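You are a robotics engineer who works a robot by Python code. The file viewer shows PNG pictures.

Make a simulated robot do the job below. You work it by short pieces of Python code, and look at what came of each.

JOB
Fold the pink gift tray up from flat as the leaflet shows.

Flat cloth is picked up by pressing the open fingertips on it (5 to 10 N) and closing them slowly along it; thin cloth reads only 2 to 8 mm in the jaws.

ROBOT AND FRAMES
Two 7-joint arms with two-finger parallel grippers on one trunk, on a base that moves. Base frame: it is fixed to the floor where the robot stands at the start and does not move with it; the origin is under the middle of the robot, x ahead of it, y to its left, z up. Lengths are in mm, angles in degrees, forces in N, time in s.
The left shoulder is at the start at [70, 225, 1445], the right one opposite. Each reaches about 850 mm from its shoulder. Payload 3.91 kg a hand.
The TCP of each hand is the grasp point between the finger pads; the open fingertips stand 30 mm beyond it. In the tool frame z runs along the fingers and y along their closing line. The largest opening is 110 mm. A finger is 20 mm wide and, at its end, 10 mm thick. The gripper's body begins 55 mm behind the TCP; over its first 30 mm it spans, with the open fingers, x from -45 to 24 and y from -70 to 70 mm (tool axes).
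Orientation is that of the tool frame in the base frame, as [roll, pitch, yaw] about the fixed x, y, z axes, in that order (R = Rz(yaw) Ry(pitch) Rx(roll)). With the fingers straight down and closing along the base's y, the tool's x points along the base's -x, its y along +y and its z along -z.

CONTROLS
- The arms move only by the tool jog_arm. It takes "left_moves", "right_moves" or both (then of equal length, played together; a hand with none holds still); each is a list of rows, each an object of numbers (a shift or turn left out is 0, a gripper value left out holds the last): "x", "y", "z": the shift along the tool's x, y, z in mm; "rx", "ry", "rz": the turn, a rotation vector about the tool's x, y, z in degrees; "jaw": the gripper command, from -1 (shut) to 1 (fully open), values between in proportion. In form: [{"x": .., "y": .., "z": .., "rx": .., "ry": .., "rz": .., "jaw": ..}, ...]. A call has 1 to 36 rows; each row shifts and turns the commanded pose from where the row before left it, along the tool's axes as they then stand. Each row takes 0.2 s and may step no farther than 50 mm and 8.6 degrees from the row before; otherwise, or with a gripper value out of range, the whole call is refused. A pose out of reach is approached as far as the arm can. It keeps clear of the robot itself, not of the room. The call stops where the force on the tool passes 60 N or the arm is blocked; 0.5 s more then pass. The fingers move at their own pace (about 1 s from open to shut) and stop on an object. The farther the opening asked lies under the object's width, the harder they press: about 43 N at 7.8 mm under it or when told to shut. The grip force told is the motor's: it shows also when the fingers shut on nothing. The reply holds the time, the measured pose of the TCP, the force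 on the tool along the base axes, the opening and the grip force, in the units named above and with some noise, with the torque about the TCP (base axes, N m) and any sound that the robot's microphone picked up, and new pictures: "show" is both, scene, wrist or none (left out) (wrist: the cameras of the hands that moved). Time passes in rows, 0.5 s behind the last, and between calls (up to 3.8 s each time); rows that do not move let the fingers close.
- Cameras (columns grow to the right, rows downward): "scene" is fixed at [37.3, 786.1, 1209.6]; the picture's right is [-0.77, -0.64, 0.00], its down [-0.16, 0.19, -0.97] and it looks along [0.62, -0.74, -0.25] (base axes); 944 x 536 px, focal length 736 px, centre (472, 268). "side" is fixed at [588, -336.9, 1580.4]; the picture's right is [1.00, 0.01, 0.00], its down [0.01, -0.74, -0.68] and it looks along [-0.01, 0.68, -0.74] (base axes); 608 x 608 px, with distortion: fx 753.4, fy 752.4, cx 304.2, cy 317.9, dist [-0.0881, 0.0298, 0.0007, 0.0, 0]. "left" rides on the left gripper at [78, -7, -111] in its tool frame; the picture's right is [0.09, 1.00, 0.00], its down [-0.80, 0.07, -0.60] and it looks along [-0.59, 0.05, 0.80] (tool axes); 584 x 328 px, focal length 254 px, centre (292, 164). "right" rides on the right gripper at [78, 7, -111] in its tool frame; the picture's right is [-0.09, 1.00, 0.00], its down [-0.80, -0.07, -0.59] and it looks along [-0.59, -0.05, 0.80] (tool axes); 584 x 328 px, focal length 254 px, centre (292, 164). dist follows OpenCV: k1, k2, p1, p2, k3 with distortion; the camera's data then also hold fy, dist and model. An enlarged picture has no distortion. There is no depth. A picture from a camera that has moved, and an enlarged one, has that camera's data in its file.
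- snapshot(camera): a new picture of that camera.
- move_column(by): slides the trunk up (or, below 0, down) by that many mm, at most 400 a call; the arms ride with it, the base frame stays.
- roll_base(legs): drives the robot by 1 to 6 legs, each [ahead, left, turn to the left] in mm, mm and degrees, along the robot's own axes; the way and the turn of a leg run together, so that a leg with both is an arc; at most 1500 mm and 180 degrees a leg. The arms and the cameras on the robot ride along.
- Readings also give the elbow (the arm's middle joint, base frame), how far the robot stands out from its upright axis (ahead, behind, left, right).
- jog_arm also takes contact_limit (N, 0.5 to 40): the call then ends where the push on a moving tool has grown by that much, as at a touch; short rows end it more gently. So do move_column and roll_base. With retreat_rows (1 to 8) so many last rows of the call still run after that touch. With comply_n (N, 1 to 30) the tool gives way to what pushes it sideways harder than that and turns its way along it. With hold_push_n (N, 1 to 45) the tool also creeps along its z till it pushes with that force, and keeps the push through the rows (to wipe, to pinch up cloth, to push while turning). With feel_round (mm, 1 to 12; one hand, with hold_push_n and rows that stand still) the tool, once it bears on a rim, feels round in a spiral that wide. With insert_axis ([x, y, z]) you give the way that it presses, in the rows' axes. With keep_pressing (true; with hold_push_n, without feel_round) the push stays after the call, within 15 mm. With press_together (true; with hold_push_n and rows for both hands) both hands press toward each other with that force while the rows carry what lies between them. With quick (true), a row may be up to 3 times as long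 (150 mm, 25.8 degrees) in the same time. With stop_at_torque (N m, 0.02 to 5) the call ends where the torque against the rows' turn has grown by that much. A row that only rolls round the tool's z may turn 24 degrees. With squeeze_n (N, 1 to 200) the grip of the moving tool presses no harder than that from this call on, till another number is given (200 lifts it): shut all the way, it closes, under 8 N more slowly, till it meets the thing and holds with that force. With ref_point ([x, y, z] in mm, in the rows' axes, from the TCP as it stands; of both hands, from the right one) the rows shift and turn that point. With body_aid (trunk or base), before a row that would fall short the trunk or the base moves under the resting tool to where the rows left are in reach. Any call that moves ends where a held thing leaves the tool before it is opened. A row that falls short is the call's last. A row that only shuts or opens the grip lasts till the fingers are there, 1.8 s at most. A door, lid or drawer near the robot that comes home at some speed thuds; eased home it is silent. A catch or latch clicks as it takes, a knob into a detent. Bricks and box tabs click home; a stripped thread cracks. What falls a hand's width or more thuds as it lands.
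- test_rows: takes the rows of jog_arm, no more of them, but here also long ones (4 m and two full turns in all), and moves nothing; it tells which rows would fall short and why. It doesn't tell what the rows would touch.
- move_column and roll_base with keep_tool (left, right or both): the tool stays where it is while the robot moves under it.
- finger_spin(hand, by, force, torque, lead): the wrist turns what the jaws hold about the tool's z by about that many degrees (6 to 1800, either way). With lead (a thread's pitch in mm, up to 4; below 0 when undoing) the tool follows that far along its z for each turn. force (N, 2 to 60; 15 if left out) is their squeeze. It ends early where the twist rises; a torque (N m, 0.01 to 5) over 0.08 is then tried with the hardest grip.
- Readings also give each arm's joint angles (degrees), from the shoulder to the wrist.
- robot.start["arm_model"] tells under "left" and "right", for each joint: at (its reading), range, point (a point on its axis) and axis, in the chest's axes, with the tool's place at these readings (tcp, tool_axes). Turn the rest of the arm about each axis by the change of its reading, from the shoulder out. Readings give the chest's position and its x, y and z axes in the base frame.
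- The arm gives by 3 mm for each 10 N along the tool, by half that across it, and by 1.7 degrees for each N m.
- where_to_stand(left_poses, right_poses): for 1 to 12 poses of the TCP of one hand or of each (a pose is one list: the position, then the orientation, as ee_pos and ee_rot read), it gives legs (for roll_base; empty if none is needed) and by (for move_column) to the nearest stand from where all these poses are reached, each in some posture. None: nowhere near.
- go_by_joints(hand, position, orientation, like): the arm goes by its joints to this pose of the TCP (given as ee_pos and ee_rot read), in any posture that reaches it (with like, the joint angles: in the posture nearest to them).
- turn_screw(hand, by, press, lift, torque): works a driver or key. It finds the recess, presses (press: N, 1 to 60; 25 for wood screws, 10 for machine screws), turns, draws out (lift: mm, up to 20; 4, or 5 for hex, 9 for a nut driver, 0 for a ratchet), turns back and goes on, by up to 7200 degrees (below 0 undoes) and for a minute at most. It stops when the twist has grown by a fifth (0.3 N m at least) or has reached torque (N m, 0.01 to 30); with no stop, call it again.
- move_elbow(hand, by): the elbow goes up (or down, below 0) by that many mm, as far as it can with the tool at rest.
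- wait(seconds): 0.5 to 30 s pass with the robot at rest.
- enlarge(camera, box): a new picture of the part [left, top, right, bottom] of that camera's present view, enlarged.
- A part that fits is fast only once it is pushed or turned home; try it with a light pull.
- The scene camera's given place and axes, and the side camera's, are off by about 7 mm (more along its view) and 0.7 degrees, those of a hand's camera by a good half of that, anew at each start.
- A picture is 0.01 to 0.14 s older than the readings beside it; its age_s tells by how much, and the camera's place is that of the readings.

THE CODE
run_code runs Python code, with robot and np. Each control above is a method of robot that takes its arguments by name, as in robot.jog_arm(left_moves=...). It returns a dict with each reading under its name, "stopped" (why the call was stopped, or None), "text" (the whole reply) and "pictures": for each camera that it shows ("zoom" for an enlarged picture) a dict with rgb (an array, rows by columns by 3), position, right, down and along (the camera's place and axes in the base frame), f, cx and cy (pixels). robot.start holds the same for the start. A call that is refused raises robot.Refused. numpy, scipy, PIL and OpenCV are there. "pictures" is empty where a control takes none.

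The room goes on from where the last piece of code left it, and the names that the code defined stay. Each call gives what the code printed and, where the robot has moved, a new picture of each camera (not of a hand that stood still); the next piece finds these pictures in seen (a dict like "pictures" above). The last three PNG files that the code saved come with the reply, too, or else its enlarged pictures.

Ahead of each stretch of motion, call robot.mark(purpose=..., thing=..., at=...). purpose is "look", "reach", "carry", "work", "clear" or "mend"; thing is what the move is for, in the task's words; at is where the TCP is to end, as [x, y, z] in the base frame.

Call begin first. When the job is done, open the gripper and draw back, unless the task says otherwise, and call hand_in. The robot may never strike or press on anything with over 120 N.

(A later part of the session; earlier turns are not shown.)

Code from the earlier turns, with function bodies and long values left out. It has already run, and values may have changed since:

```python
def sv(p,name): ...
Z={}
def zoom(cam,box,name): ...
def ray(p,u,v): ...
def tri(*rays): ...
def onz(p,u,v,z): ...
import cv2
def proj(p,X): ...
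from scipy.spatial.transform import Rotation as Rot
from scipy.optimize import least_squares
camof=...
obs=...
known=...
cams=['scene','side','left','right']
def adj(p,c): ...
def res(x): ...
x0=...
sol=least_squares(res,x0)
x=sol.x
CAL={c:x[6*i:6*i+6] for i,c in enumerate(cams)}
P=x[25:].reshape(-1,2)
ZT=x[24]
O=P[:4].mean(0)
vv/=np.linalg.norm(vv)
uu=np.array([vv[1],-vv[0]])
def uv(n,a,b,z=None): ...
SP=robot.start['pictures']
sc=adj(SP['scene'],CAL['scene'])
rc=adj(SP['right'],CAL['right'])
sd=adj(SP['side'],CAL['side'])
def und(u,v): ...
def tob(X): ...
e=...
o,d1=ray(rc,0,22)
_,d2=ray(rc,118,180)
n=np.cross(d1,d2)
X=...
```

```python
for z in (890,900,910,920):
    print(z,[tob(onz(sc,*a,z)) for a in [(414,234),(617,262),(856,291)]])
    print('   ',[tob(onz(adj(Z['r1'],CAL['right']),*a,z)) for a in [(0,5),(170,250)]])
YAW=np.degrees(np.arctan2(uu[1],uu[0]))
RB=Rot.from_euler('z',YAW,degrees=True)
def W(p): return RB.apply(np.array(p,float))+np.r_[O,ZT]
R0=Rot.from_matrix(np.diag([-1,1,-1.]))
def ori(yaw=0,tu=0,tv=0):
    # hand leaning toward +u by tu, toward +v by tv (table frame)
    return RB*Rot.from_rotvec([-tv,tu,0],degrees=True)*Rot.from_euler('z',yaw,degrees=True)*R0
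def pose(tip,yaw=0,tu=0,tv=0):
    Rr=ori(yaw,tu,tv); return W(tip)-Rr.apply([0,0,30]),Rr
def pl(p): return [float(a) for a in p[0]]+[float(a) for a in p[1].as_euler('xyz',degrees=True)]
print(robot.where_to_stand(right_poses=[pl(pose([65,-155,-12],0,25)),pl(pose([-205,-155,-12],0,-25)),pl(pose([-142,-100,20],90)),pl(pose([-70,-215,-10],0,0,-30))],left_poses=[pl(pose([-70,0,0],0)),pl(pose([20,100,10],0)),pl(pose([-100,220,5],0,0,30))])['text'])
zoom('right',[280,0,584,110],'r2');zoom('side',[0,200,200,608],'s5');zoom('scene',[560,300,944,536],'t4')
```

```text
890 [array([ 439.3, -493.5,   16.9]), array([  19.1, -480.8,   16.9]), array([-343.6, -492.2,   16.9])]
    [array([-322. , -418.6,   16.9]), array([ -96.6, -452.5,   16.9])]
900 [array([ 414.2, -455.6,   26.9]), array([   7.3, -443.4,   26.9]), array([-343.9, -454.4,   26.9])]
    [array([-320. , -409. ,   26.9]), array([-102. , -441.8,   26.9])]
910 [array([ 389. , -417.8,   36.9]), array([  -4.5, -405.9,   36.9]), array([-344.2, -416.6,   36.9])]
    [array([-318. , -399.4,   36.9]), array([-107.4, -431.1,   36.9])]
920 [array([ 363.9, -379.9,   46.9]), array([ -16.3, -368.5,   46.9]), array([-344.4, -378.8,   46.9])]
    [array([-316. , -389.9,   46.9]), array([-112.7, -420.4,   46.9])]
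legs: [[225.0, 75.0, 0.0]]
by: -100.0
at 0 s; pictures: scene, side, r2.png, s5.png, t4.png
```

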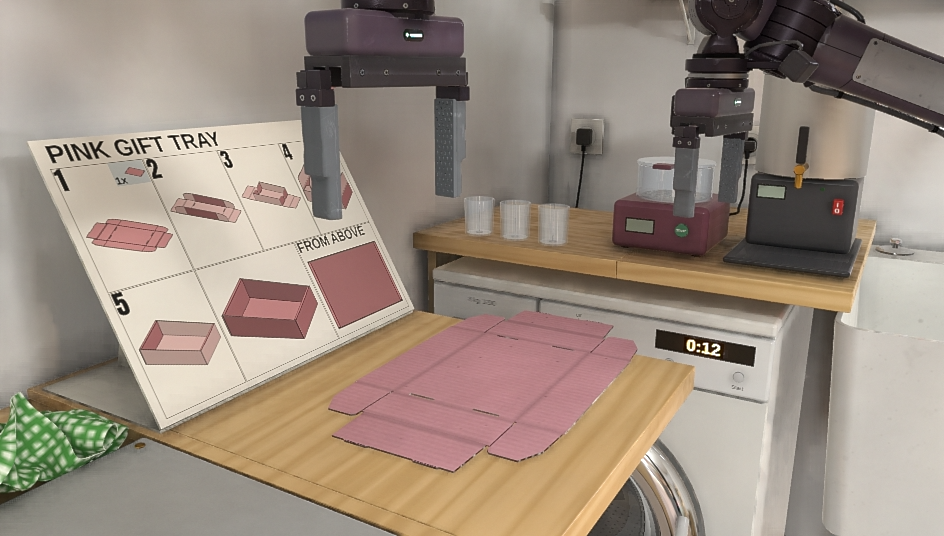

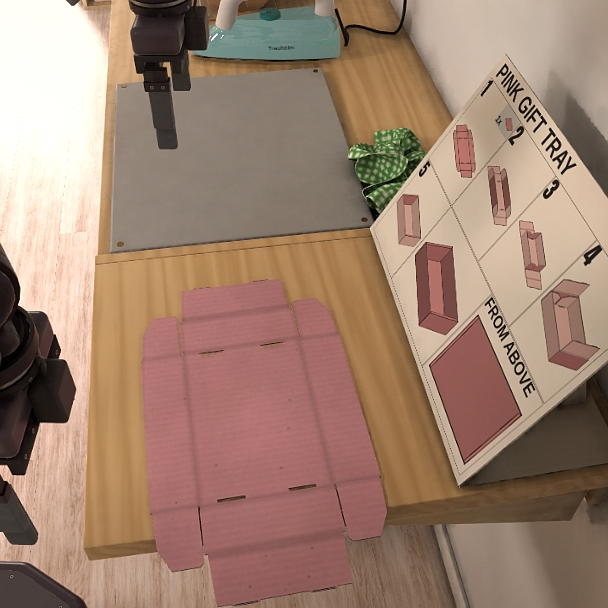

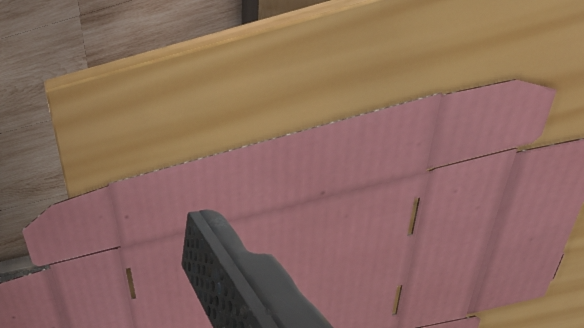

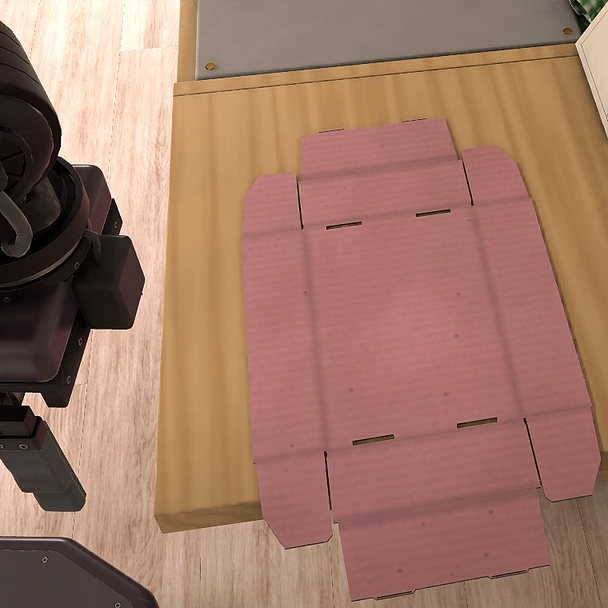

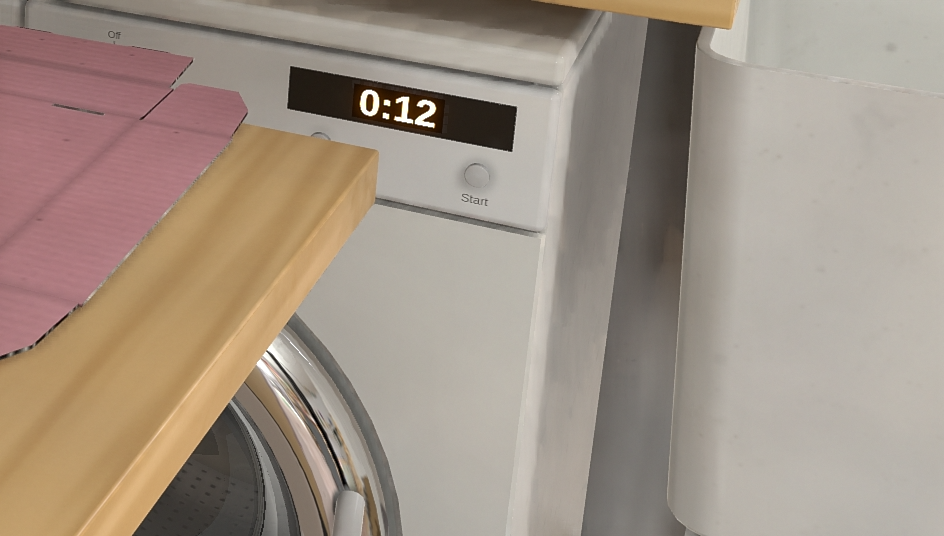

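```python
for z in (0,300,600): print('leg',z,tob(onz(adj(Z['r2'],CAL['right']),243,24,z)),tob(onz(adj(Z['r2'],CAL['right']),243,0,z)))
for z in (200,300,400): print('base',z,[onz(adj(Z['s5'],CAL['side']),*a,z) for a in [(0,535),(70,537),(148,586),(160,607)]])
AM=robot.start['arm_model']
def fk(h,q,full=False):
    m=AM[h];Rr=np.eye(3);t=np.zeros(3);pts=[];axs=[]
    for i in range(7):
        a=np.array(m['axis'][i]);a=a/np.linalg.norm(a);p=np.array(m['point'][i])
        pts.append(Rr@p+t);axs.append(Rr@a)
        Ri=cv2.Rodrigues(a*np.radians(q[i]-m['at'][i]))[0]
        t=t+Rr@(p-Ri@p);Rr=Rr@Ri
    out=(Rr@np.array(m['tcp'])+t,Rr@np.array(m['tool_axes']).T)
    return out+(np.array(pts),np.array(axs)) if full else out
def ik(h,q0,p,Rm,stand,center=0.0,it=60):
    bx,by,hd,dz=stand;Rs=Rot.from_euler('z',hd,degrees=True).as_matrix()
    c=np.array([bx,by,1444.2+dz])+Rs@[5,4,0]
    pc=Rs.T@(p-c);Rc=Rs.T@Rm.as_matrix();rg=np.array(AM[h]['range']);q=np.array(q0,float)
    for k in range(it):
        x,Rx,pts,axs=fk(h,q,True)
        e=np.r_[(pc-x)/300,cv2.Rodrigues(Rc@Rx.T)[0].ravel()]
        J=np.vstack([np.cross(axs,x-pts).T/300,axs.T])
        Ji=J.T@np.linalg.inv(J@J.T+1e-3*np.eye(6))
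        s=(q-rg.mean(1))/(rg[:,1]-rg[:,0])*2
        dq=Ji@e-(np.eye(7)-np.linalg.pinv(J)@J)@(center*s**5)
        dq=dq*min(1,0.2/max(1e-9,abs(dq).max()))
        q=np.clip(q+np.degrees(dq),rg[:,0]+1,rg[:,1]-1)
    x,Rx,pts,axs=fk(h,q,True)
    return q,np.linalg.norm(pc-x)+300*np.linalg.norm(cv2.Rodrigues(Rc@Rx.T)[0]),np.array([tob(Rs@a+c) for a in pts])
def trial(stand,du):
    print('STAND',stand)
    seq={'right':[pose([-133+du,-155,-12],0,-25),pose([-60+du,-155,30],0,0),pose([133+du,-155,-12],0,25),pose([60+du,-155,30],0),pose([-72+du,-100,20],90),pose([-72+du,-100,20],-90),pose([du,-215,-10],0,0,-30),pose([du,-60,60],0)],
    'left':[pose([0,60,0],0),pose([0,60,0],-90),pose([du,0,0],-90),pose([90+du,100,10],0),pose([-90+du,100,10],0),pose([-30+du,220,5],0,0,30),pose([du,60,60],0)]}
    for h in seq:
        q=AM[h]['at']
        for p,Rm in seq[h]:
            q,e,pts=ik(h,q,p,Rm,stand,0.3);print(h,q.round(),round(e,1),'elb',pts[3].round(),'w',pts[4].round())
b=W([-470,-10,0]);trial((b[0],b[1],11,-150),-40)
b=W([-470,-10,0]);trial((b[0],b[1],11,-250),-40)
```

```text
leg 0 [ -16.5  287.5 -873.1] [ -60.8  288.3 -873.1]
leg 300 [ -77.8  183.8 -573.1] [-111.   184.5 -573.1]
leg 600 [-139.1   80.2 -273.1] [-161.2   80.6 -273.1]
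base 200 [array([-36.9, 275.6, 200. ]), array([ 55. , 274.3, 200. ]), array([170.5, 211.4, 200. ]), array([191.2, 185.2, 200. ])]
base 300 [array([  8.2, 231.4, 300. ]), array([ 93.4, 230.1, 300. ]), array([200.6, 171.8, 300. ]), array([219.8, 147.5, 300. ])]
base 400 [array([ 53.2, 187.1, 400. ]), array([131.9, 186. , 400. ]), array([230.6, 132.2, 400. ]), array([248.3, 109.8, 400. ])]
STAND (np.float64(69.24093121134615), np.float64(57.39934450864135), 11, -150)
right [ -6.  58. -60. 138.  15. -74.  60.] 0.0 elb [-409. -478.  246.] w [-308. -217.  190.]
right [  -6.    9.  -21.  123.   15. -114.    8.] 3.4 elb [-414. -273.  123.] w [-168. -165.  219.]
right [  47.   -7.   -7.   38.   11. -111.   -2.] 0.0 elb [-168. -197.  235.] w [ 111. -152.  193.]
right [  14.    2.  -17.   99.   16. -112.    1.] 0.0 elb [-309. -239.  135.] w [ -49. -156.  221.]
right [  -5.    8.  -30.  120.   12. -113.  -71.] 0.0 elb [-408. -266.  122.] w [-177. -123.  211.]
right [ -10.  -22.    4.  117.  -66. -114. -171.] 267.0 elb [-430. -122.  144.] w [-155. -181.  193.]
right [   6.  -12.   16.  101.   38. -114.  -50.] 23.8 elb [-351. -178.  130.] w [ -83. -263.  177.]
right [  12.    1.  -32.  107.   14. -114.   18.] 37.2 elb [-321. -226.  131.] w [-103.  -80.  245.]
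left [-65. 146.  51.  99. -52.   7. 170.] 279.1 elb [-159.  369.  520.] w [  9. 171. 402.]
left [-65. 146.  46.  99. -46.   9.  82.] 270.2 elb [-159.  371.  519.] w [  8. 187. 377.]
left [-65. 146.  50. 104. -48.   5.  92.] 333.0 elb [-159.  370.  520.] w [-13. 162. 388.]
left [-65. 146.  49.  90. -51.  13. 161.] 256.6 elb [-159.  370.  520.] w [ 42. 202. 406.]
left [-65. 146.  49. 124. -54.  -6. 171.] 157.2 elb [-159.  370.  520.] w [-102.  135.  368.]
left [-62. 125.  17. 110. -16.  21. 139.] 0.0 elb [-232.  458.  488.] w [-90. 349. 265.]
left [-65. 146.  55. 108. -58.   8. 171.] 163.1 elb [-159.  369.  522.] w [-31. 140. 408.]
STAND (np.float64(69.24093121134615), np.float64(57.39934450864135), 11, -250)
right [-11.  57. -50. 143.  26. -90.  42.] 125.9 elb [-422. -476.  144.] w [-302. -218.  121.]
right [   6.    7.  -20.  131.   11. -114.   11.] 179.7 elb [-352. -261.   26.] w [-155. -166.  209.]
right [  48.   -6.   -7.   54.    8. -114.    1.] 111.2 elb [-165. -201.  137.] w [ 114. -156.  176.]
right [  23.    1.  -15.  106.   10. -114.    5.] 120.9 elb [-267. -233.   52.] w [ -40. -160.  209.]
right [   5.    4.  -29.  129.   10. -114.  -68.] 156.7 elb [-354. -247.   24.] w [-166. -121.  199.]
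right [   8.    9.  -33.  129.   17. -114.  109.] 161.1 elb [-340. -268.   29.] w [-166. -119.  199.]
right [  10.  -10.   16.  114.   26. -114.  -34.] 149.8 elb [-327. -187.   33.] w [ -88. -276.  161.]
right [  23.   -3.  -30.  113.   12. -114.   20.] 187.2 elb [-267. -207.   53.] w [-92. -79. 239.]
left [-65. 146.  57. 101. -61.  15. 170.] 165.5 elb [-159.  368.  422.] w [ -2. 151. 324.]
left [-65. 146.  52. 102. -56.  17.  83.] 169.8 elb [-159.  369.  421.] w [ -4. 161. 302.]
left [-65. 146.  57. 107. -56.  15.  94.] 237.1 elb [-159.  368.  422.] w [-25. 140. 316.]
left [-65. 146.  54.  92. -61.  20. 160.] 149.1 elb [-159.  369.  421.] w [ 35. 182. 325.]
left [-62. 146.  57. 130. -61.   7. 171.] 65.8 elb [-164.  368.  433.] w [-135.  114.  307.]
left [-41. 115.  18. 118. -37.  26. 138.] 0.0 elb [-297.  486.  409.] w [-95. 345. 265.]
left [-61. 146.  62. 111. -65.  19. 171.] 85.7 elb [-168.  368.  441.] w [-48. 121. 361.]
at 0 s; pictures: none, as the robot has not moved
```

```python
import time
rng=np.random.default_rng(0)
def marg(h,q):
    rg=np.array(AM[h]['range']);return min((q-rg[:,0]).min(),(rg[:,1]-q).min())
def sols(h,P_,stand,n=40):
    rg=np.array(AM[h]['range']);out=[]
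    for i in range(n):
        q,e,pts=ik(h,rng.uniform(rg[:,0],rg[:,1]),*P_,stand,0.3,70)
        if e<2 and all(abs(q-o[0]).max()>15 for o in out): out.append((q,pts))
    return out
t=time.time()
b=W([-440,-10,0]);st=(b[0],b[1],11,-60)
for h,Ps in {'left':[([0,60,0],0),([0,60,0],-90),([-30,220,5],0,0,30)],'right':[([100,-155,-12],0,25),([-30,-215,-10],0,0,-30),([-30,-60,100],0)]}.items():
    for a in Ps:
        print(h,a)
        for q,pts in sols(h,pose(*a),st): print('   ',q.round(),round(marg(h,q)),pts[3].round(),pts[4].round())
print(time.time()-t)
```

```text
left ([0, 60, 0], 0)
    [  9.  -1. -35.  85.  54. -95. -19.] 20 [-306.  198.  218.] [-71.  36. 213.]
    [  6.  -1. -30.  89.  32. -94.  -1.] 21 [-321.  202.  215.] [-75.  58. 214.]
    [ 59.  22. -88.  80. -74. -26. 144.] 10 [-122.  310.  367.] [ 26.  79. 287.]
    [  4.  -3. -17.  89. -24. -94.  41.] 20 [-329.  194.  215.] [-56. 109. 214.]
left ([0, 60, 0], -90)
    [  69.   21. -103.   82.  -67.  -17.   60.] 17 [-102.  304.  404.] [ 19.  71. 292.]
    [  5.  -1. -30.  89.  31. -94. -91.] 21 [-322.  203.  215.] [-75.  59. 214.]
    [  3.  -2. -23.  90.  -0. -94. -67.] 21 [-332.  200.  214.] [-69.  89. 214.]
    [  4.  -3. -16.  89. -26. -94. -47.] 20 [-328.  193.  215.] [-55. 111. 214.]
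left ([-30, 220, 5], 0, 0, 30)
    [   6.  -14.   24.   92.   46. -108.  -67.] 7 [-321.  152.  222.] [-58. 262. 208.]
    [ 34.  61. -63.  90. -56.   5. 106.] 28 [-269.  468.  382.] [-32. 362. 263.]
    [   6.  -19.   32.   94.   25. -106.  -54.] 4 [-320.  129.  228.] [-73. 269. 207.]
    [  79.  -15.  126.   84.   80.  -16. -166.] 4 [-82. 155. 444.] [-10. 362. 260.]
right ([100, -155, -12], 0, 25)
    [ 47.  -7.  -2.  23.   1. -96.   6.] 16 [-138. -198.  325.] [ 123. -163.  212.]
    [ 49.  -5.  -1.  20. -15. -94.  20.] 18 [-131. -206.  331.] [ 127. -181.  212.]
right ([-30, -215, -10], 0, 0, -30)
    [ 34.  57. -64.  88. -55.   2. 106.] 29 [-263. -475.  367.] [ -31. -360.  247.]
    [  76.  -19.  125.   83.   78.  -19. -162.] 4 [ -91. -155.  433.] [  -7. -354.  246.]
    [ 47.  59. -82.  90. -47.   7. 112.] 37 [-245. -481.  395.] [ -34. -355.  249.]
    [   6.  -22.   32.   93.   20. -102.  -49.] 1 [-325. -131.  232.] [ -78. -269.  195.]
    [   6.  -16.   22.   89.   49. -104.  -69.] 7 [-322. -158.  224.] [ -56. -257.  198.]
right ([-30, -60, 100], 0)
    [  82.   22. -103.   99.  -76.  -10.  167.] 5 [ -89. -330.  467.] [-18. -63. 394.]
    [   6.    3.  -34.  107.   17. -111.   17.] 4 [-321. -239.  215.] [-97. -81. 293.]
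7.306601285934448
at 0 s; pictures: none, as the robot has not moved
```

```python
def trial(ru,rv,dz,du=-30,verbose=False):
    b=W([ru,rv,0]);stand=(b[0],b[1],YAW,dz)
    seq={'right':[pose([-128+du,-150,-24],0,-22),pose([-60+du,-150,35],0,0),pose([128+du,-158,-24],0,22),pose([60+du,-158,35],0),pose([80+du,-205,20],0),pose([-90+du,-205,60],30),pose([-72+du,-90,65],90),pose([-72+du,-30,20],90),pose([du,-220,-20],0,0,-22),pose([du,-120,95],0),pose([du,-104,15],0)],
    'left':[pose([0,60,0],-90),pose([du,0,0],-90),pose([90+du,90,60],-90),pose([-90+du,90,20],-90),pose([du,220,5],-90,0,25),pose([du,110,120],-90),pose([du,55,0],-90),pose([du,150,120],0),pose([du,104,15],0)]}
    o=[]
    for h in seq:
        q=[5,0,-25,88,0,-92,20 if h=='right' else -65];ms=[]
        for p,Rm in seq[h]:
            q,e,pts=ik(h,q,p,Rm,stand,0.1);ms.append(round(marg(h,q)) if e<1 else -round(e))
            if verbose: print(h,q.round(),round(e,1),'elb',pts[3].round(),'w',pts[4].round())
        o.append(ms)
    print(ru,rv,dz,o)
for ru in (-450,-420,-390):
    for rv in (-30,20):
        for dz in (0,-40): trial(ru,rv,dz)
trial(-410,0,0,verbose=True)
print(robot.test_rows(right_moves=[{'z':100,'y':50}]))
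```

```text
-450 -30 0 [[38, 25, -32, 21, 22, 23, 20, 26, 4, 15, 23], [22, 21, 20, 28, 7, 11, 24, 10, 23]]
-450 -30 -40 [[30, 19, -9, 19, 22, 16, 13, 20, 4, 7, 21], [21, 21, 16, 22, 2, 4, 23, 3, 21]]
-450 20 0 [[35, 24, -27, 22, 24, 21, 20, 27, 6, 15, 23], [20, 18, 18, 28, 4, 11, 22, 10, 22]]
-450 20 -40 [[27, 19, -2, 8, 14, 15, 15, 16, 33, 10, 13], [19, 18, 17, 21, -24, 4, 21, 3, 21]]
-420 -30 0 [[36, 26, -6, 23, 23, 25, 20, 27, 1, 15, 25], [23, 23, 20, 30, 3, 11, 26, 10, 25]]
-420 -30 -40 [[28, 20, 16, 18, 21, 18, 14, 20, 2, 7, 21], [23, 23, 15, 24, -12, 4, 24, 3, 21]]
-420 20 0 [[33, 25, 11, 23, 24, 20, 21, 28, 3, 15, 25], [21, 20, 19, 29, -13, 11, 24, 10, 24]]
-420 20 -40 [[25, 20, 21, 18, 21, 18, 15, 21, 5, 7, 21], [21, 20, 16, 22, -37, 4, 24, 3, 21]]
-390 -30 0 [[35, 27, 18, 23, 24, 23, 21, 27, 1, 15, 28], [25, 26, 21, 31, -33, 11, 28, 11, 27]]
-390 -30 -40 [[27, 21, 16, 18, 20, 15, 15, 21, 1, 7, 21], [24, 24, 14, 24, -28, 5, 24, 4, 22]]
-390 20 0 [[32, 26, 23, 22, 25, 17, 22, 28, 1, 16, 28], [24, 23, 20, 30, -74, 11, 27, 11, 27]]
-390 20 -40 [[24, 21, 15, 18, 20, 14, 16, 22, 4, 8, 21], [24, 23, 15, 23, -42, 4, 24, 3, 21]]
right [-21.  42. -55. 110.  27. -52.  42.] 0.0 elb [-413. -410.  347.] w [-299. -189.  207.]
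right [-21.   4.  -8. 110. -32. -88.  41.] 0.0 elb [-428. -242.  284.] w [-147. -199.  257.]
right [ 41.  -3.  -3.  21. -15. -85.  20.] 0.0 elb [-126. -204.  361.] w [ 118. -183.  213.]
right [  0.  -0.  -5.  90. -27. -91.  32.] 0.0 elb [-318. -220.  271.] w [ -34. -197.  254.]
right [  4.   2.   2.  84. -32. -88.  30.] 0.0 elb [-299. -232.  273.] w [ -15. -242.  243.]
right [-29.  -3.   6. 119. -37. -90.  -0.] 0.0 elb [-468. -208.  300.] w [-185. -242.  280.]
right [-19.   4. -18. 113. -34. -94. -38.] 0.0 elb [-420. -237.  282.] w [-148. -149.  279.]
right [-10.   8. -33. 100. -29. -88. -28.] 0.0 elb [-373. -254.  274.] w [-137.  -96.  243.]
right [  0. -21.  39.  88. -24. -88. -15.] 0.0 elb [-323. -128.  286.] w [-102. -285.  193.]
right [ -10.    3.  -18.  110.    0. -100.   18.] 0.0 elb [-369. -234.  272.] w [-100. -143.  302.]
right [ -9.   3. -21.  96.   0. -87.  21.] 0.0 elb [-365. -233.  272.] w [-100. -131.  238.]
left [  0.   0. -26.  85.  -4. -85. -60.] 0.0 elb [-319.  219.  272.] w [-65.  97. 227.]
left [  1.  -1. -36.  83.  -3. -85. -51.] 0.0 elb [-317.  212.  272.] w [-88.  47. 227.]
left [  7.  -3. -16.  85. -10. -94. -64.] 0.0 elb [-281.  205.  278.] w [ -7. 123. 275.]
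left [-20.  12. -28. 108.  -7. -86. -52.] 0.0 elb [-423.  279.  288.] w [-179.  136.  246.]
left [  6. -22.  51.  88. -48. -94. -90.] 23.5 elb [-296.  129.  291.] w [-105.  322.  202.]
left [  -9.   -1.  -16.  112.  -12. -104.  -62.] 0.0 elb [-366.  217.  273.] w [-94. 144. 322.]
left [ -3.   3. -27.  89. -13. -85. -50.] 0.0 elb [-338.  232.  271.] w [-87. 103. 227.]
left [  -8.    9.  -22.  114.   22. -104.    2.] 0.0 elb [-361.  265.  274.] w [-102.  152.  321.]
left [ -8.   2. -25.  95.  21. -87.   4.] 0.0 elb [-361.  231.  272.] w [-105.  109.  239.]
-410 0 0 [[34, 27, 19, 23, 25, 20, 21, 27, 2, 15, 26], [23, 22, 20, 29, -23, 11, 26, 11, 25]]
{'stopped': None, 'text': 'every row is in reach', 'every row is in reach': '', 'pictures': {}}
at 0 s; pictures: scene, side
```

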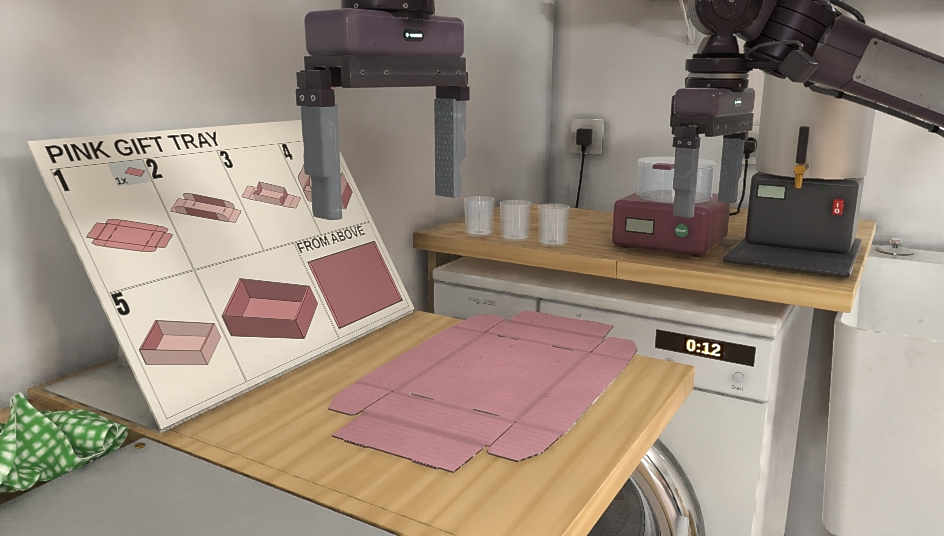

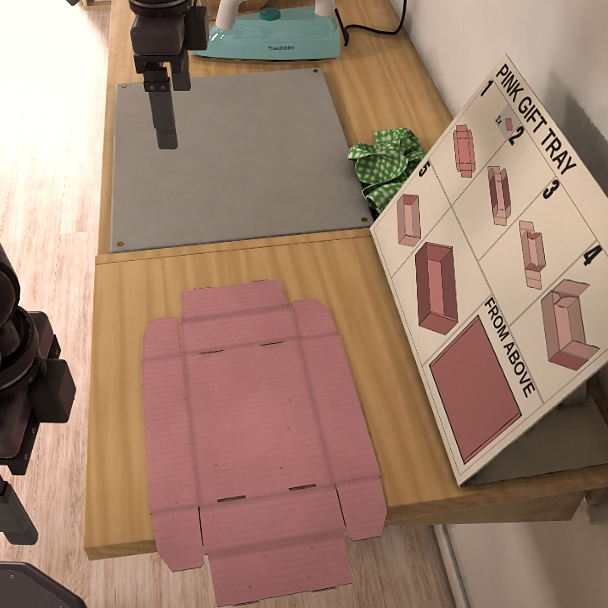

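```python
for a in [(174,96),(168,250),(161,400),(154,513),(256,499)]: print(uv('s5',*a,ZT-1.6)[0])
def trial(ru,rv,dz,du=-135,verbose=False,hd=YAW):
    b=W([ru,rv,0]);stand=(b[0],b[1],hd,dz)
    seq={'right':[pose([-128+du,-140,-24],0,-22),pose([-60+du,-150,35],0,0),pose([128+du,-158,-24],0,22),pose([60+du,-158,35],0),pose([80+du,-205,20],0),pose([-90+du,-205,60],0),pose([du,-110,0],0),pose([du-65,-250,-30],0,-35),pose([du-50,-170,70],0,-25),pose([-40,-120,95],0),pose([-40,-104,15],0)],
    'left':[pose([0,60,0],-90),pose([du,0,0],-90),pose([90+du,90,60],-90),pose([-90+du,90,20],0),pose([du-65,140,-30],0,-35),pose([du,70,120],-45),pose([du,0,0],-90),pose([-40,150,120],0),pose([-40,104,15],0)]}
    o=[]
    for h in seq:
        q=[5,0,-25,88,0,-92,20 if h=='right' else -65];ms=[]
        for p,Rm in seq[h]:
            q,e,pts=ik(h,q,p,Rm,stand,0.1);ms.append(round(marg(h,q)) if e<1 else -round(e))
            if verbose: print(h,q.round(),round(e,1),'elb',pts[3].round(),'w',pts[4].round())
        o.append(ms)
    print(ru,rv,dz,o)
for ru in (-549,-510,-480):
    for rv in (-50,-20):
        trial(ru,rv,0)
trial(-495,-40,0,verbose=True)
print(W([-495,-40,0]))
```

```text
Traceback (most recent call last):
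  File "code12", line 2, in <module>
    for a in [(174,96),(168,250),(161,400),(154,513),(256,499)]: print(uv('s5',*a,ZT-1.6)[0])
                                                                       ~~^^^^^^^^^^^^^^^^
  File "code6", line 39, in uv
    X=onz(adj(Z[n],CAL[camof[n]]),a,b,ZT if z is None else z); return np.array([(X[:2]-O)@uu,(X[:2]-O)@vv]),X
                       ~~~~~^^^
KeyError: 's5'
at 0 s; pictures: none, as the robot has not moved
```

```python
camof['s5']='side'
def zoom(cam,box,name,save=True):
    r=robot.enlarge(camera=cam,box=[int(a) for a in box]); p=r['pictures']['zoom']; Z[name]=p; camof[name]=cam
    if save: sv(p,name+'.png')
    return p
for a in [(174,96),(168,250),(161,400),(154,513),(256,499)]: print(uv('s5',*a,ZT-1.6)[0])
def trial(ru,rv,dz,du=-135,verbose=False,hd=YAW):
    b=W([ru,rv,0]);stand=(b[0],b[1],hd,dz)
    seq={'right':[pose([-128+du,-140,-24],0,-22),pose([-60+du,-150,35],0,0),pose([128+du,-158,-24],0,22),pose([60+du,-158,35],0),pose([80+du,-205,20],0),pose([-90+du,-205,60],0),pose([du,-110,0],0),pose([du-65,-250,-30],0,-35),pose([du-50,-170,70],0,-25),pose([-40,-120,95],0),pose([-40,-104,15],0)],
    'left':[pose([0,60,0],-90),pose([du,0,0],-90),pose([90+du,90,60],-90),pose([-90+du,90,20],0),pose([du-65,140,-30],0,-35),pose([du,70,120],-45),pose([du,0,0],-90),pose([-40,150,120],0),pose([-40,104,15],0)]}
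    o=[]
    for h in seq:
        q=[5,0,-25,88,0,-92,20 if h=='right' else -65];ms=[]
        for p,Rm in seq[h]:
            q,e,pts=ik(h,q,p,Rm,stand,0.1);ms.append(round(marg(h,q)) if e<1 else -round(e))
            if verbose: print(h,q.round(),round(e,1),'elb',pts[3].round(),'w',pts[4].round())
        o.append(ms)
    print(ru,rv,dz,o)
for ru in (-549,-510,-480):
    for rv in (-50,-20):
        trial(ru,rv,0)
trial(-495,-40,0,verbose=True)
print(W([-495,-40,0]))
```

```text
[-177.9  287.7]
[-182.8  102.1]
[-187.5  -40. ]
[-191.5 -128.7]
[-122.7 -131. ]
-549 -50 0 [[40, 25, -31, 21, 22, 23, 23, 43, 26, 18, 17], [20, 23, 20, 29, 34, 11, 24, 13, 20]]
-549 -20 0 [[38, 25, -26, 22, 23, 23, 24, 36, 24, 17, 19], [18, 22, 19, 29, 40, 11, 22, 13, 19]]
-510 -50 0 [[38, 26, 15, 23, 23, 24, 27, 41, 22, 16, 19], [21, 26, 21, 31, 28, 11, 27, 11, 21]]
-510 -20 0 [[36, 27, 18, 23, 24, 24, 28, 40, 20, 15, 22], [19, 24, 21, 30, 35, 11, 25, 11, 20]]
-480 -50 0 [[38, 28, 15, 24, 24, 21, 29, 39, 21, 15, 20], [21, 28, 20, 30, 25, 12, 29, 11, 22]]
-480 -20 0 [[35, 28, 19, 23, 24, 21, 30, 39, 18, 15, 23], [20, 27, 21, 32, 33, 11, 28, 11, 22]]
right [-13.  37. -71. 107.  41. -55.  37.] 0.0 elb [-474. -427.  324.] w [-407. -178.  201.]
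right [-22.  10. -22. 112.  -9. -88.  33.] 0.0 elb [-517. -307.  288.] w [-258. -191.  258.]
right [ 35.  -6.  -5.  32. -16. -89.  24.] 0.0 elb [-239. -228.  338.] w [  13. -189.  207.]
right [ -2.   0. -12.  93. -21. -91.  34.] 0.0 elb [-416. -260.  271.] w [-137. -200.  254.]
right [  0.   1.  -5.  88. -25. -88.  30.] 0.0 elb [-403. -266.  271.] w [-120. -243.  242.]
right [-33.   5.  -7. 122. -25. -89.  33.] 0.0 elb [-569. -288.  309.] w [-288. -246.  282.]
right [ -7.   5. -25.  93. -21. -85.  46.] 0.0 elb [-442. -283.  272.] w [-186. -164.  227.]
right [-15.  50. -63. 104.  34. -37.  49.] 0.0 elb [-468. -483.  370.] w [-385. -284.  183.]
right [ -9.  46. -60. 123.  28. -67.  44.] 0.0 elb [-448. -469.  352.] w [-336. -217.  275.]
right [   5.   -2.  -20.   93.   -2. -100.   22.] 0.0 elb [-376. -244.  275.] w [-109. -148.  302.]
right [  7.  -2. -22.  79.  -5. -87.  27.] 0.0 elb [-370. -243.  276.] w [-107. -138.  239.]
left [ 13.  -2. -16.  69. -11. -83. -63.] 0.0 elb [-336.  169.  285.] w [-66.  93. 229.]
left [ -5.   4. -32.  91.  -8. -85. -50.] 0.0 elb [-433.  196.  271.] w [-192.   48.  227.]
left [  2.  -1. -11.  92. -13. -94. -66.] 0.0 elb [-394.  175.  273.] w [-113.  120.  274.]
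left [-26.  11. -29. 112.  32. -83.  -2.] 0.0 elb [-540.  234.  298.] w [-299.   88.  249.]
left [-37.  24. -30. 104.  25. -29.  19.] 0.0 elb [-578.  302.  341.] w [-392.  152.  184.]
left [ -12.    2.  -19.  116.   -6. -104.  -20.] 0.0 elb [-467.  193.  274.] w [-201.  101.  322.]
left [ -4.   4. -30.  90. -23. -85. -37.] 0.0 elb [-425.  199.  271.] w [-180.   60.  227.]
left [   3.    2.  -10.  101.   12. -104.   -2.] 0.0 elb [-390.  196.  273.] w [-113.  147.  322.]
left [  3.  -1. -14.  84.  11. -87.   3.] 0.0 elb [-390.  175.  273.] w [-115.  108.  239.]
-495 -40 0 [[37, 27, 17, 23, 24, 22, 28, 40, 21, 15, 21], [21, 27, 21, 32, 29, 11, 27, 11, 22]]
[ 50.6  23.1 873.1]
at 0 s; pictures: none, as the robot has not moved
```

```python
b=W([-505,-25,0]);stand=(b[0],b[1],YAW,0);print(stand)
def path(h,q0,q1,stand):
    Rs=Rot.from_euler('z',stand[2],degrees=True).as_matrix();c=np.array([stand[0],stand[1],1444.2+stand[3]])+Rs@[5,4,0]
    for t in np.linspace(0,1,9):
        x,Rx,pts,_=fk(h,np.array(q0)*(1-t)+np.array(q1)*t,True)
        print(round(t,2),'tip',tob(Rs@(x+30*Rx[:,2])+c).round(),'w',tob(Rs@pts[5]+c).round(),'el',tob(Rs@pts[3]+c).round())
q1,e,_=ik('left',[13,-2,-16,80,-11,-93,-63],*pose([0,80,100],-90),stand,0.1);print(q1,e)
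path('left',AM['left']['at'],q1,stand)
robot.mark(purpose='reach',thing='pink gift tray',at=[float(a) for a in pose([0,70,0],-90)[0]])
c=Rot.from_euler('z',-YAW/2,degrees=True).apply([b[0],b[1],0])
r=robot.roll_base(legs=[[float(c[0]),float(c[1]),float(YAW)]]);print(r['text'])
```

```text
(np.float64(37.86154778840745), np.float64(35.82773594562035), np.float64(11.30780288959372), 0)
[ 13.3  -4.5 -13.1  84.5  -7.1 -98.6 -69.2] 3.986235719328036e-05
0.0 tip [-72. 381. 238.] w [-73. 380. 458.] el [-305.  442.  697.]
0.12 tip [-24. 433. 234.] w [-91. 431. 444.] el [-362.  483.  648.]
0.25 tip [  2. 482. 222.] w [-109.  460.  410.] el [-408.  501.  580.]
0.38 tip [ 10. 511. 193.] w [-118.  461.  364.] el [-438.  494.  503.]
0.5 tip [  8. 507. 147.] w [-114.  433.  315.] el [-449.  463.  424.]
0.62 tip [  5. 458.  97.] w [-94. 376. 275.] el [-439.  411.  356.]
0.75 tip [  6. 362.  60.] w [-63. 293. 257.] el [-414.  341.  306.]
0.88 tip [  8. 230.  57.] w [-28. 191. 271.] el [-380.  260.  282.]
1.0 tip [  0.  80. 100.] w [  0.  80. 320.] el [-346.  174.  286.]
time_s: 1.7
left_ee_pos: [383.8, 518.9, 1136.0]
left_ee_rot: [-179.8, -0.2, -168.8]
left_force: [0.3, -0.2, -0.2]
left_moment: [0.02, -0.02, 0.01]
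left_gripper_width: 110.0
left_grasp_force: 0.1
left_joint angles: [-40.0, 125.8, 11.4, 105.8, -50.4, 17.0, 128.4]
left_elbow: [141.8, 530.1, 1571.4]
right_ee_pos: [409.6, 86.6, 1082.7]
right_ee_rot: [-179.8, -0.2, -168.8]
right_force: [-0.9, 0.2, -0.2]
right_moment: [0.0, 0.01, 0.03]
right_gripper_width: 109.8
right_grasp_force: 0.1
right_joint angles: [1.3, 0.3, -34.5, 113.3, 2.3, -114.2, 32.4]
right_elbow: [170.7, -155.9, 1143.8]
trunk travel left (down, up): [-940.0, 0.0]
robot x, y, heading: [34.4, 34.8, 11.1]
stands out: [488.0, 265.0, 549.0, 286.0]
chest position: [41.7, 39.6, 1444.9]
chest axes: [[0.9809, 0.1947, -0.004], [-0.1947, 0.9809, -0.0033], [0.0032, 0.004, 1.0]]
at 2 s; pictures: scene, right, left, side
```

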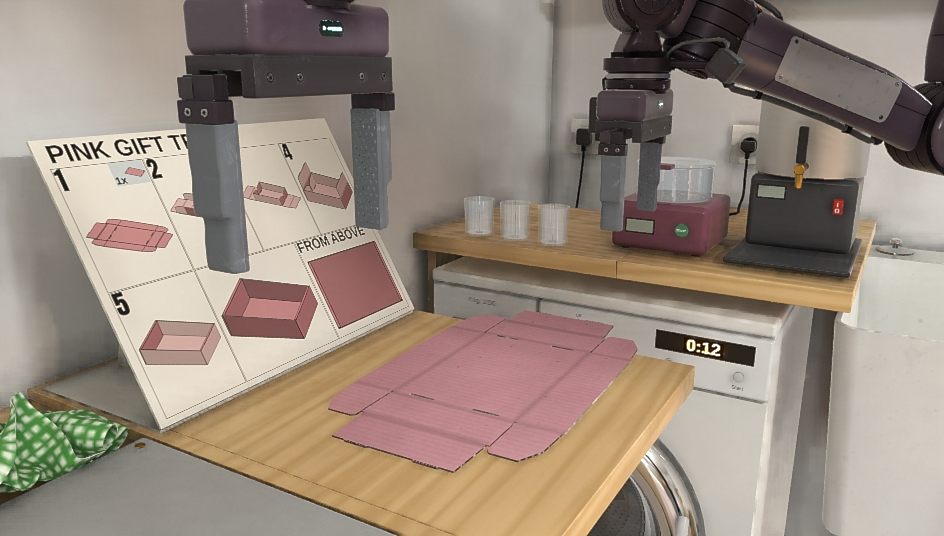

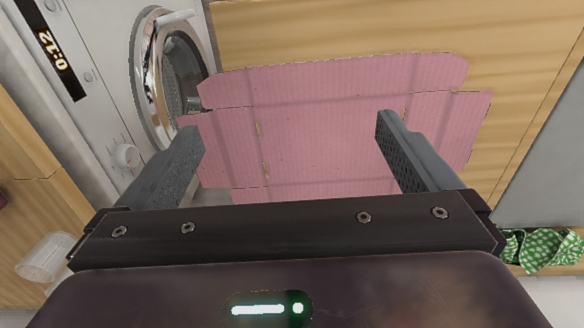

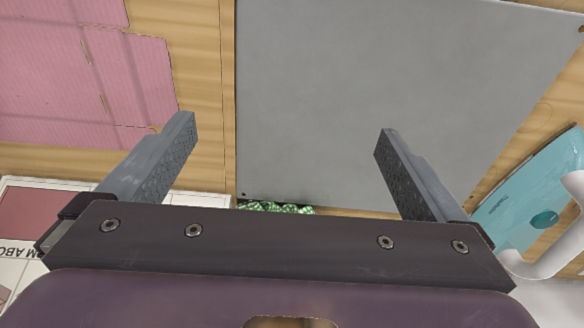

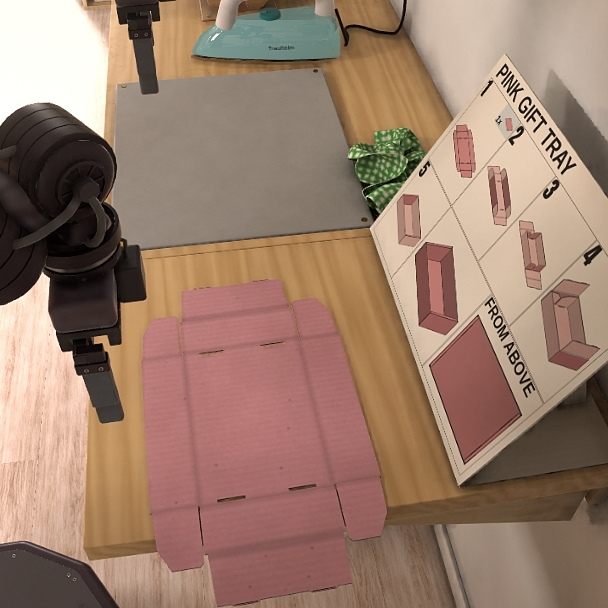

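```python
P1=pose([0,75,90],-90)
robot.mark(purpose='reach',thing='base of the pink gift tray',at=[float(a) for a in pose([0,70,0],-90)[0]])
r=robot.go_by_joints(hand='left',position=pl(P1)[:3],orientation=pl(P1)[3:],like=[13,-3,-16,82,-7,-96,-67]);print(r['text'])
```

```text
time_s: 7.3
left_ee_pos: [513.9, 233.1, 993.5]
left_ee_rot: [-179.9, -0.1, 101.2]
left_force: [0.5, 0.2, -0.1]
left_moment: [0.01, 0.02, 0.01]
left_gripper_width: 110.0
left_grasp_force: 0.0
left_joint angles: [13.4, -4.7, -11.7, 83.2, -14.7, -97.3, -62.9]
left_elbow: [150.2, 255.9, 1157.3]
right_ee_pos: [409.7, 83.6, 1084.3]
right_ee_rot: [-179.9, -0.1, -168.8]
right_force: [0.3, -0.4, 0.0]
right_moment: [-0.03, -0.02, -0.03]
right_gripper_width: 109.8
right_grasp_force: 0.1
right_joint angles: [1.5, 0.2, -34.6, 113.1, 2.3, -114.3, 32.5]
right_elbow: [169.4, -159.4, 1143.8]
trunk travel left (down, up): [-940.0, 0.0]
robot x, y, heading: [34.3, 34.6, 11.1]
stands out: [577.0, 265.0, 285.0, 290.0]
chest position: [41.5, 35.3, 1445.1]
chest axes: [[0.9809, 0.1945, -0.0031], [-0.1945, 0.9809, -0.0001], [0.0031, 0.0008, 1.0]]
at 7 s; pictures: scene, left, side
```

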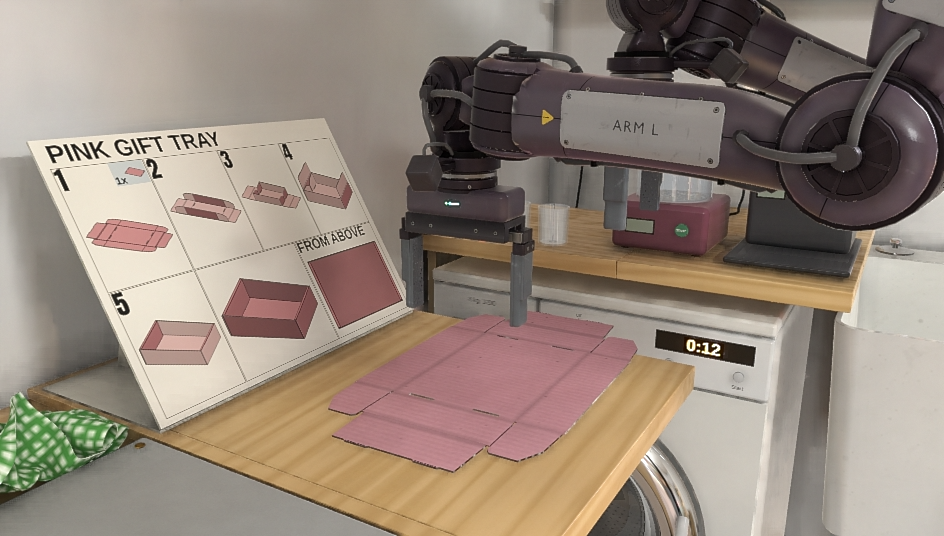

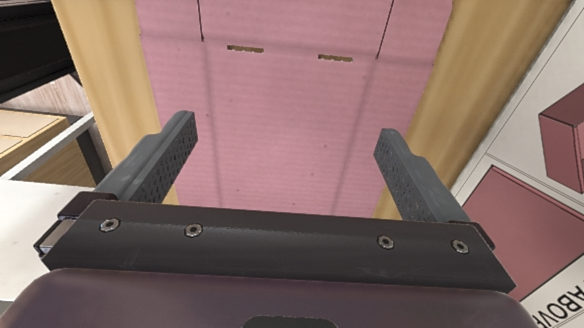

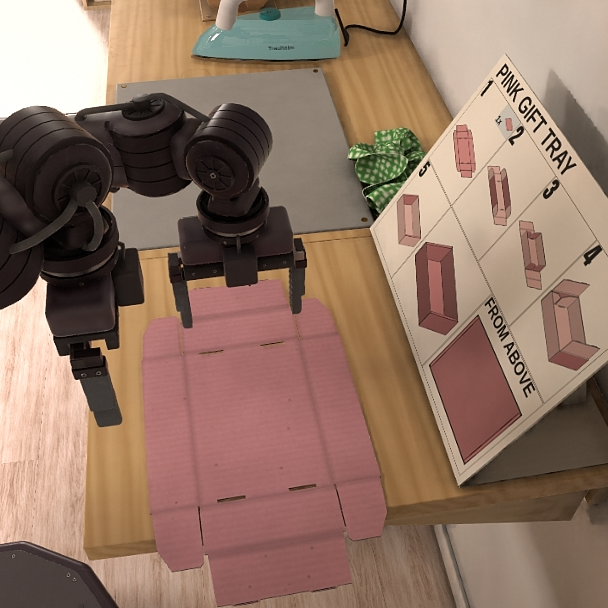

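```python
from scipy.spatial.transform import Slerp
from scipy.interpolate import PchipInterpolator
Z['l1']=seen['left'];camof['l1']='left'
for a in [(202,41),(378,58),(245,49),(335,58.5)]: print(uv('l1',*a)[0])
ST={'r':r};CMD={};JAW={'left':110.,'right':110.}
def meas(h):
    r=ST['r'];return np.array(r[h+'_ee_pos']),Rot.from_euler('xyz',r[h+'_ee_rot'],degrees=True)
def tipof(P_): return tob(P_[0]+P_[1].apply([0,0,30]))
for h in('left','right'): CMD[h]=meas(h)
def plan(h,wps,n,ease=True):
    # wps: list of (pose, opening or None[, weight]); returns n poses along a smooth path
    Ps=[CMD[h]]+[w[0] for w in wps];js=[JAW[h]]
    for w in wps: js.append(js[-1] if len(w)<2 or w[1] is None else w[1])
    tips=np.array([p+Rm.apply([0,0,30]) for p,Rm in Ps])
    d=[max(np.linalg.norm(tips[i+1]-tips[i]),2.5*np.degrees((Ps[i][1].inv()*Ps[i+1][1]).magnitude()),0.5)*(wps[i][2] if len(wps[i])>2 else 1) for i in range(len(wps))]
    s=np.r_[0,np.cumsum(d)];s/=s[-1]
    t=np.arange(1,n+1)/n
    if ease: t=t-0.5*np.sin(2*np.pi*t)/(2*np.pi)
    t=np.clip(t,0,1)
    T=PchipInterpolator(s,tips)(t);Rs=Slerp(s,Rot.concatenate([p[1] for p in Ps]))(t)
    return [(T[i]-Rs[i].apply([0,0,30]),Rs[i],js[min(len(js)-1,int(np.searchsorted(s,t[i]-1e-9)))]) for i in range(n)]
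def rows(h,pl_):
    p,Rm=CMD[h];out=[]
    for q,Rq,j in pl_:
        d=Rm.inv().apply(q-p);rv=(Rm.inv()*Rq).as_rotvec(degrees=True)
        out.append(dict(zip(['x','y','z','rx','ry','rz','jaw'],[float(a) for a in [*d,*rv,j/55-1]])));p,Rm=q,Rq
    return out
def rep(r):
    ST['r']=r
    print('t',r['time_s'],'stopped:',r['stopped'])
    for h in('left','right'):
        print(h,'tip',tipof(meas(h)),'cmd',tipof(CMD[h]),'rot err',(RB.inv().apply((meas(h)[1]*CMD[h][1].inv()).as_rotvec(degrees=True))),'F',RB.inv().apply(r[h+'_force']),'M',np.round(RB.inv().apply(r[h+'_moment']),2).tolist(),'w',r[h+'_gripper_width'],r[h+'_grasp_force'],'q',np.round(r[h+'_joint angles']),'elb',tob(np.array(r[h+'_elbow'])).round())
    for l in r['text'].split('\n'):
        if not l.startswith(('left_','right_','time_s','trunk','robot x','stands','chest')): print('  >',l)
def go(left=None,right=None,test=True,**kw):
    a={h+'_moves':rows(h,p) for h,p in(('left',left),('right',right)) if p}
    if test:
        t=robot.test_rows(**a)['text']
        if t!='every row is in reach': print('TEST:',t);raise RuntimeError('not in reach')
    r=robot.jog_arm(**a,**kw)
    ST['r']=r
    for h,p in(('left',left),('right',right)):
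        if p:
            CMD[h]=meas(h) if r['stopped'] else p[-1][:2];JAW[h]=p[-1][2]
    rep(r);return r
def mark(purpose,thing,P_): robot.mark(purpose=purpose,thing=thing,at=[float(a) for a in P_[0]])
mark('reach','base of the pink gift tray',pose([0,70,0],-90))
go(left=plan('left',[(pose([0,73,65],-90),40,3),(pose([0,70,10],-90),40)],12),right=plan('right',[(pose([-278,-140,35],0,-22),0)],12))
r=go(left=plan('left',[(pose([0,70,-6],-90),40)],10,False),contact_limit=3)
```

```text
[-74.2 103. ]
[ 74. 104.]
[-39.  100.2]
[ 37.5 100. ]
t 10.7 stopped: None
left tip [-1.4 69.6 10. ] cmd [ 0. 70. 10.] rot err [ 0.1  0.1 -0. ] F [ 0.2 -0.   1.1] M [-0.01, -0.03, 0.03] w 40.6 0.0 q [ 14.  -3. -16.  69.  -8. -84. -66.] elb [-343.  177.  285.]
right tip [-278.  -138.3   34.1] cmd [-278. -140.   35.] rot err [ 0.3 -0.  -0.2] F [ 0.8  0.3 -0.3] M [0.01, -0.02, -0.02] w 0.0 24.1 q [  26.   47. -112.  121.   40.  -70.   67.] elb [-348. -458.  372.]
  > left joints allow a turn about the tool's z of: [240.0, -70.0]
  > right joints allow a turn about the tool's z of: [190.0, -360.0]
t 12.6 stopped: stopped in row 7 (left hand): the force on the tool changed by as much as was asked; the commanded pose now lies on the row's line, as far along as the tool got
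left tip [-0.2 69.4  0.9] cmd [-0.2 69.4  0.9] rot err [0. 0. 0.] F [0.2 0.6 0. ] M [0.0, 0.0, -0.03] w 40.6 0.1 q [ 15.  -3. -16.  68.  -8. -83. -66.] elb [-339.  175.  287.]
right tip [-277.8 -138.3   34. ] cmd [-278. -140.   35.] rot err [ 0.3 -0.  -0.2] F [ 0.4  0.2 -0.8] M [-0.0, -0.02, 0.01] w 0.0 24.4 q [  26.   47. -112.  121.   40.  -70.   67.] elb [-348. -458.  372.]
  > left joints allow a turn about the tool's z of: [240.0, -60.0]
  > stopped in row 7 (left hand): the force on the tool changed by as much as was asked; the commanded pose now lies on the row's line, as far along as the tool got
at 13 s; pictures: scene, right, left, side
```

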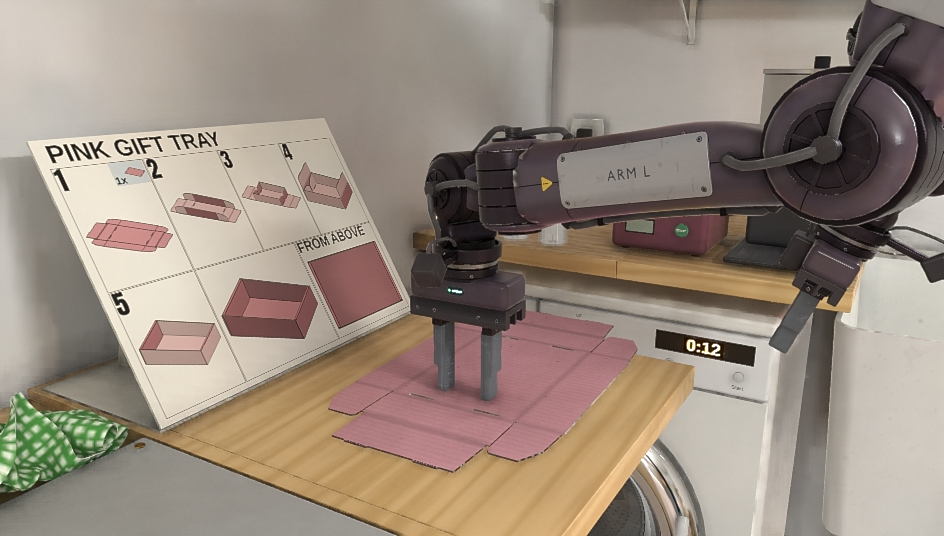

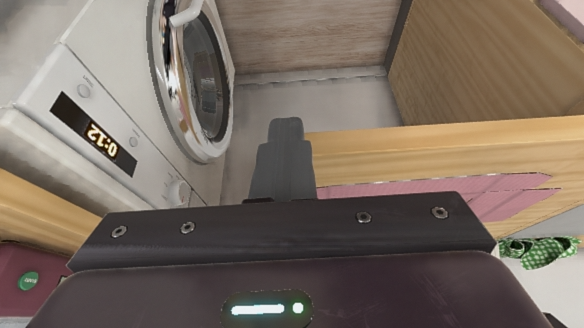

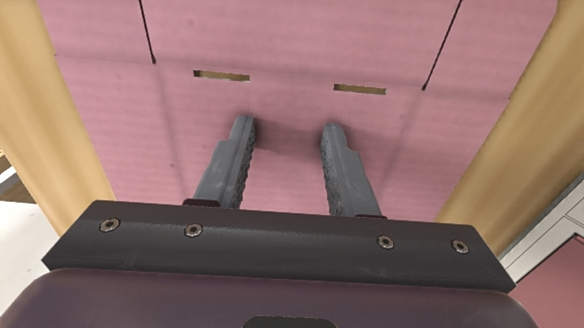

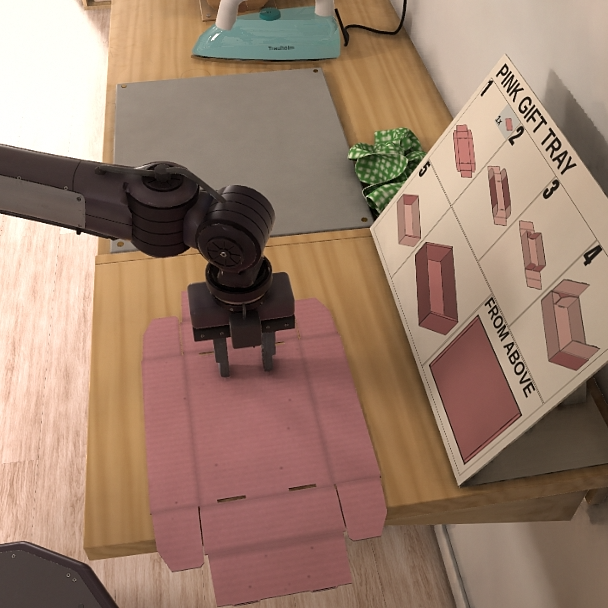

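```python
for a in [(745,243),(850,254),(722,259),(850,272),(613,240),(703,253)]: print(a,tob(onz(sc,*a,915)),tob(onz(sc,*a,920)))
zoom('scene',[700,0,944,280],'a')
print(r['text'])
```

```text
(745, 243) [-162.4 -625.3   41.9] [-165.7 -602.5   46.9]
(850, 254) [-326.3 -628.    41.9] [-326.8 -605.1   46.9]
(722, 259) [-149.8 -488.9   41.9] [-153.3 -468.4   46.9]
(850, 272) [-332.1 -503.2   41.9] [-332.4 -482.5   46.9]
(613, 240) [  45.  -533.    41.9] [  38.2 -511.8   46.9]
(703, 253) [-114.7 -514.5   41.9] [-118.8 -493.6   46.9]
time_s: 12.6
left_ee_pos: [514.4, 227.3, 904.0]
left_ee_rot: [-179.9, -0.1, 101.3]
left_force: [0.1, 0.6, 0.0]
left_moment: [0.0, 0.0, -0.03]
left_gripper_width: 40.6
left_grasp_force: 0.1
left_joint angles: [15.0, -3.2, -15.7, 67.6, -8.0, -82.9, -66.1]
left_elbow: [161.0, 264.5, 1159.8]
right_ee_pos: [271.9, -33.0, 934.9]
right_ee_rot: [179.7, 22.0, -169.0]
right_force: [0.3, 0.3, -0.8]
right_moment: [0.0, -0.02, 0.01]
right_gripper_width: 0.0
right_grasp_force: 24.4
right_joint angles: [25.8, 47.2, -112.3, 120.7, 40.1, -70.0, 67.1]
right_elbow: [276.6, -357.9, 1245.2]
left joints allow a turn about the tool's z of: [240.0, -60.0]
trunk travel left (down, up): [-939.0, 1.0]
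robot x, y, heading: [34.3, 34.6, 11.1]
stands out: [563.0, 265.0, 282.0, 507.0]
chest position: [42.4, 34.6, 1444.7]
chest axes: [[0.9809, 0.1945, -0.0029], [-0.1945, 0.9809, 0.0007], [0.0029, -0.0002, 1.0]]
stopped in row 7 (left hand): the force on the tool changed by as much as was asked; the commanded pose now lies on the row's line, as far along as the tool got
at 13 s; pictures: a.png
```

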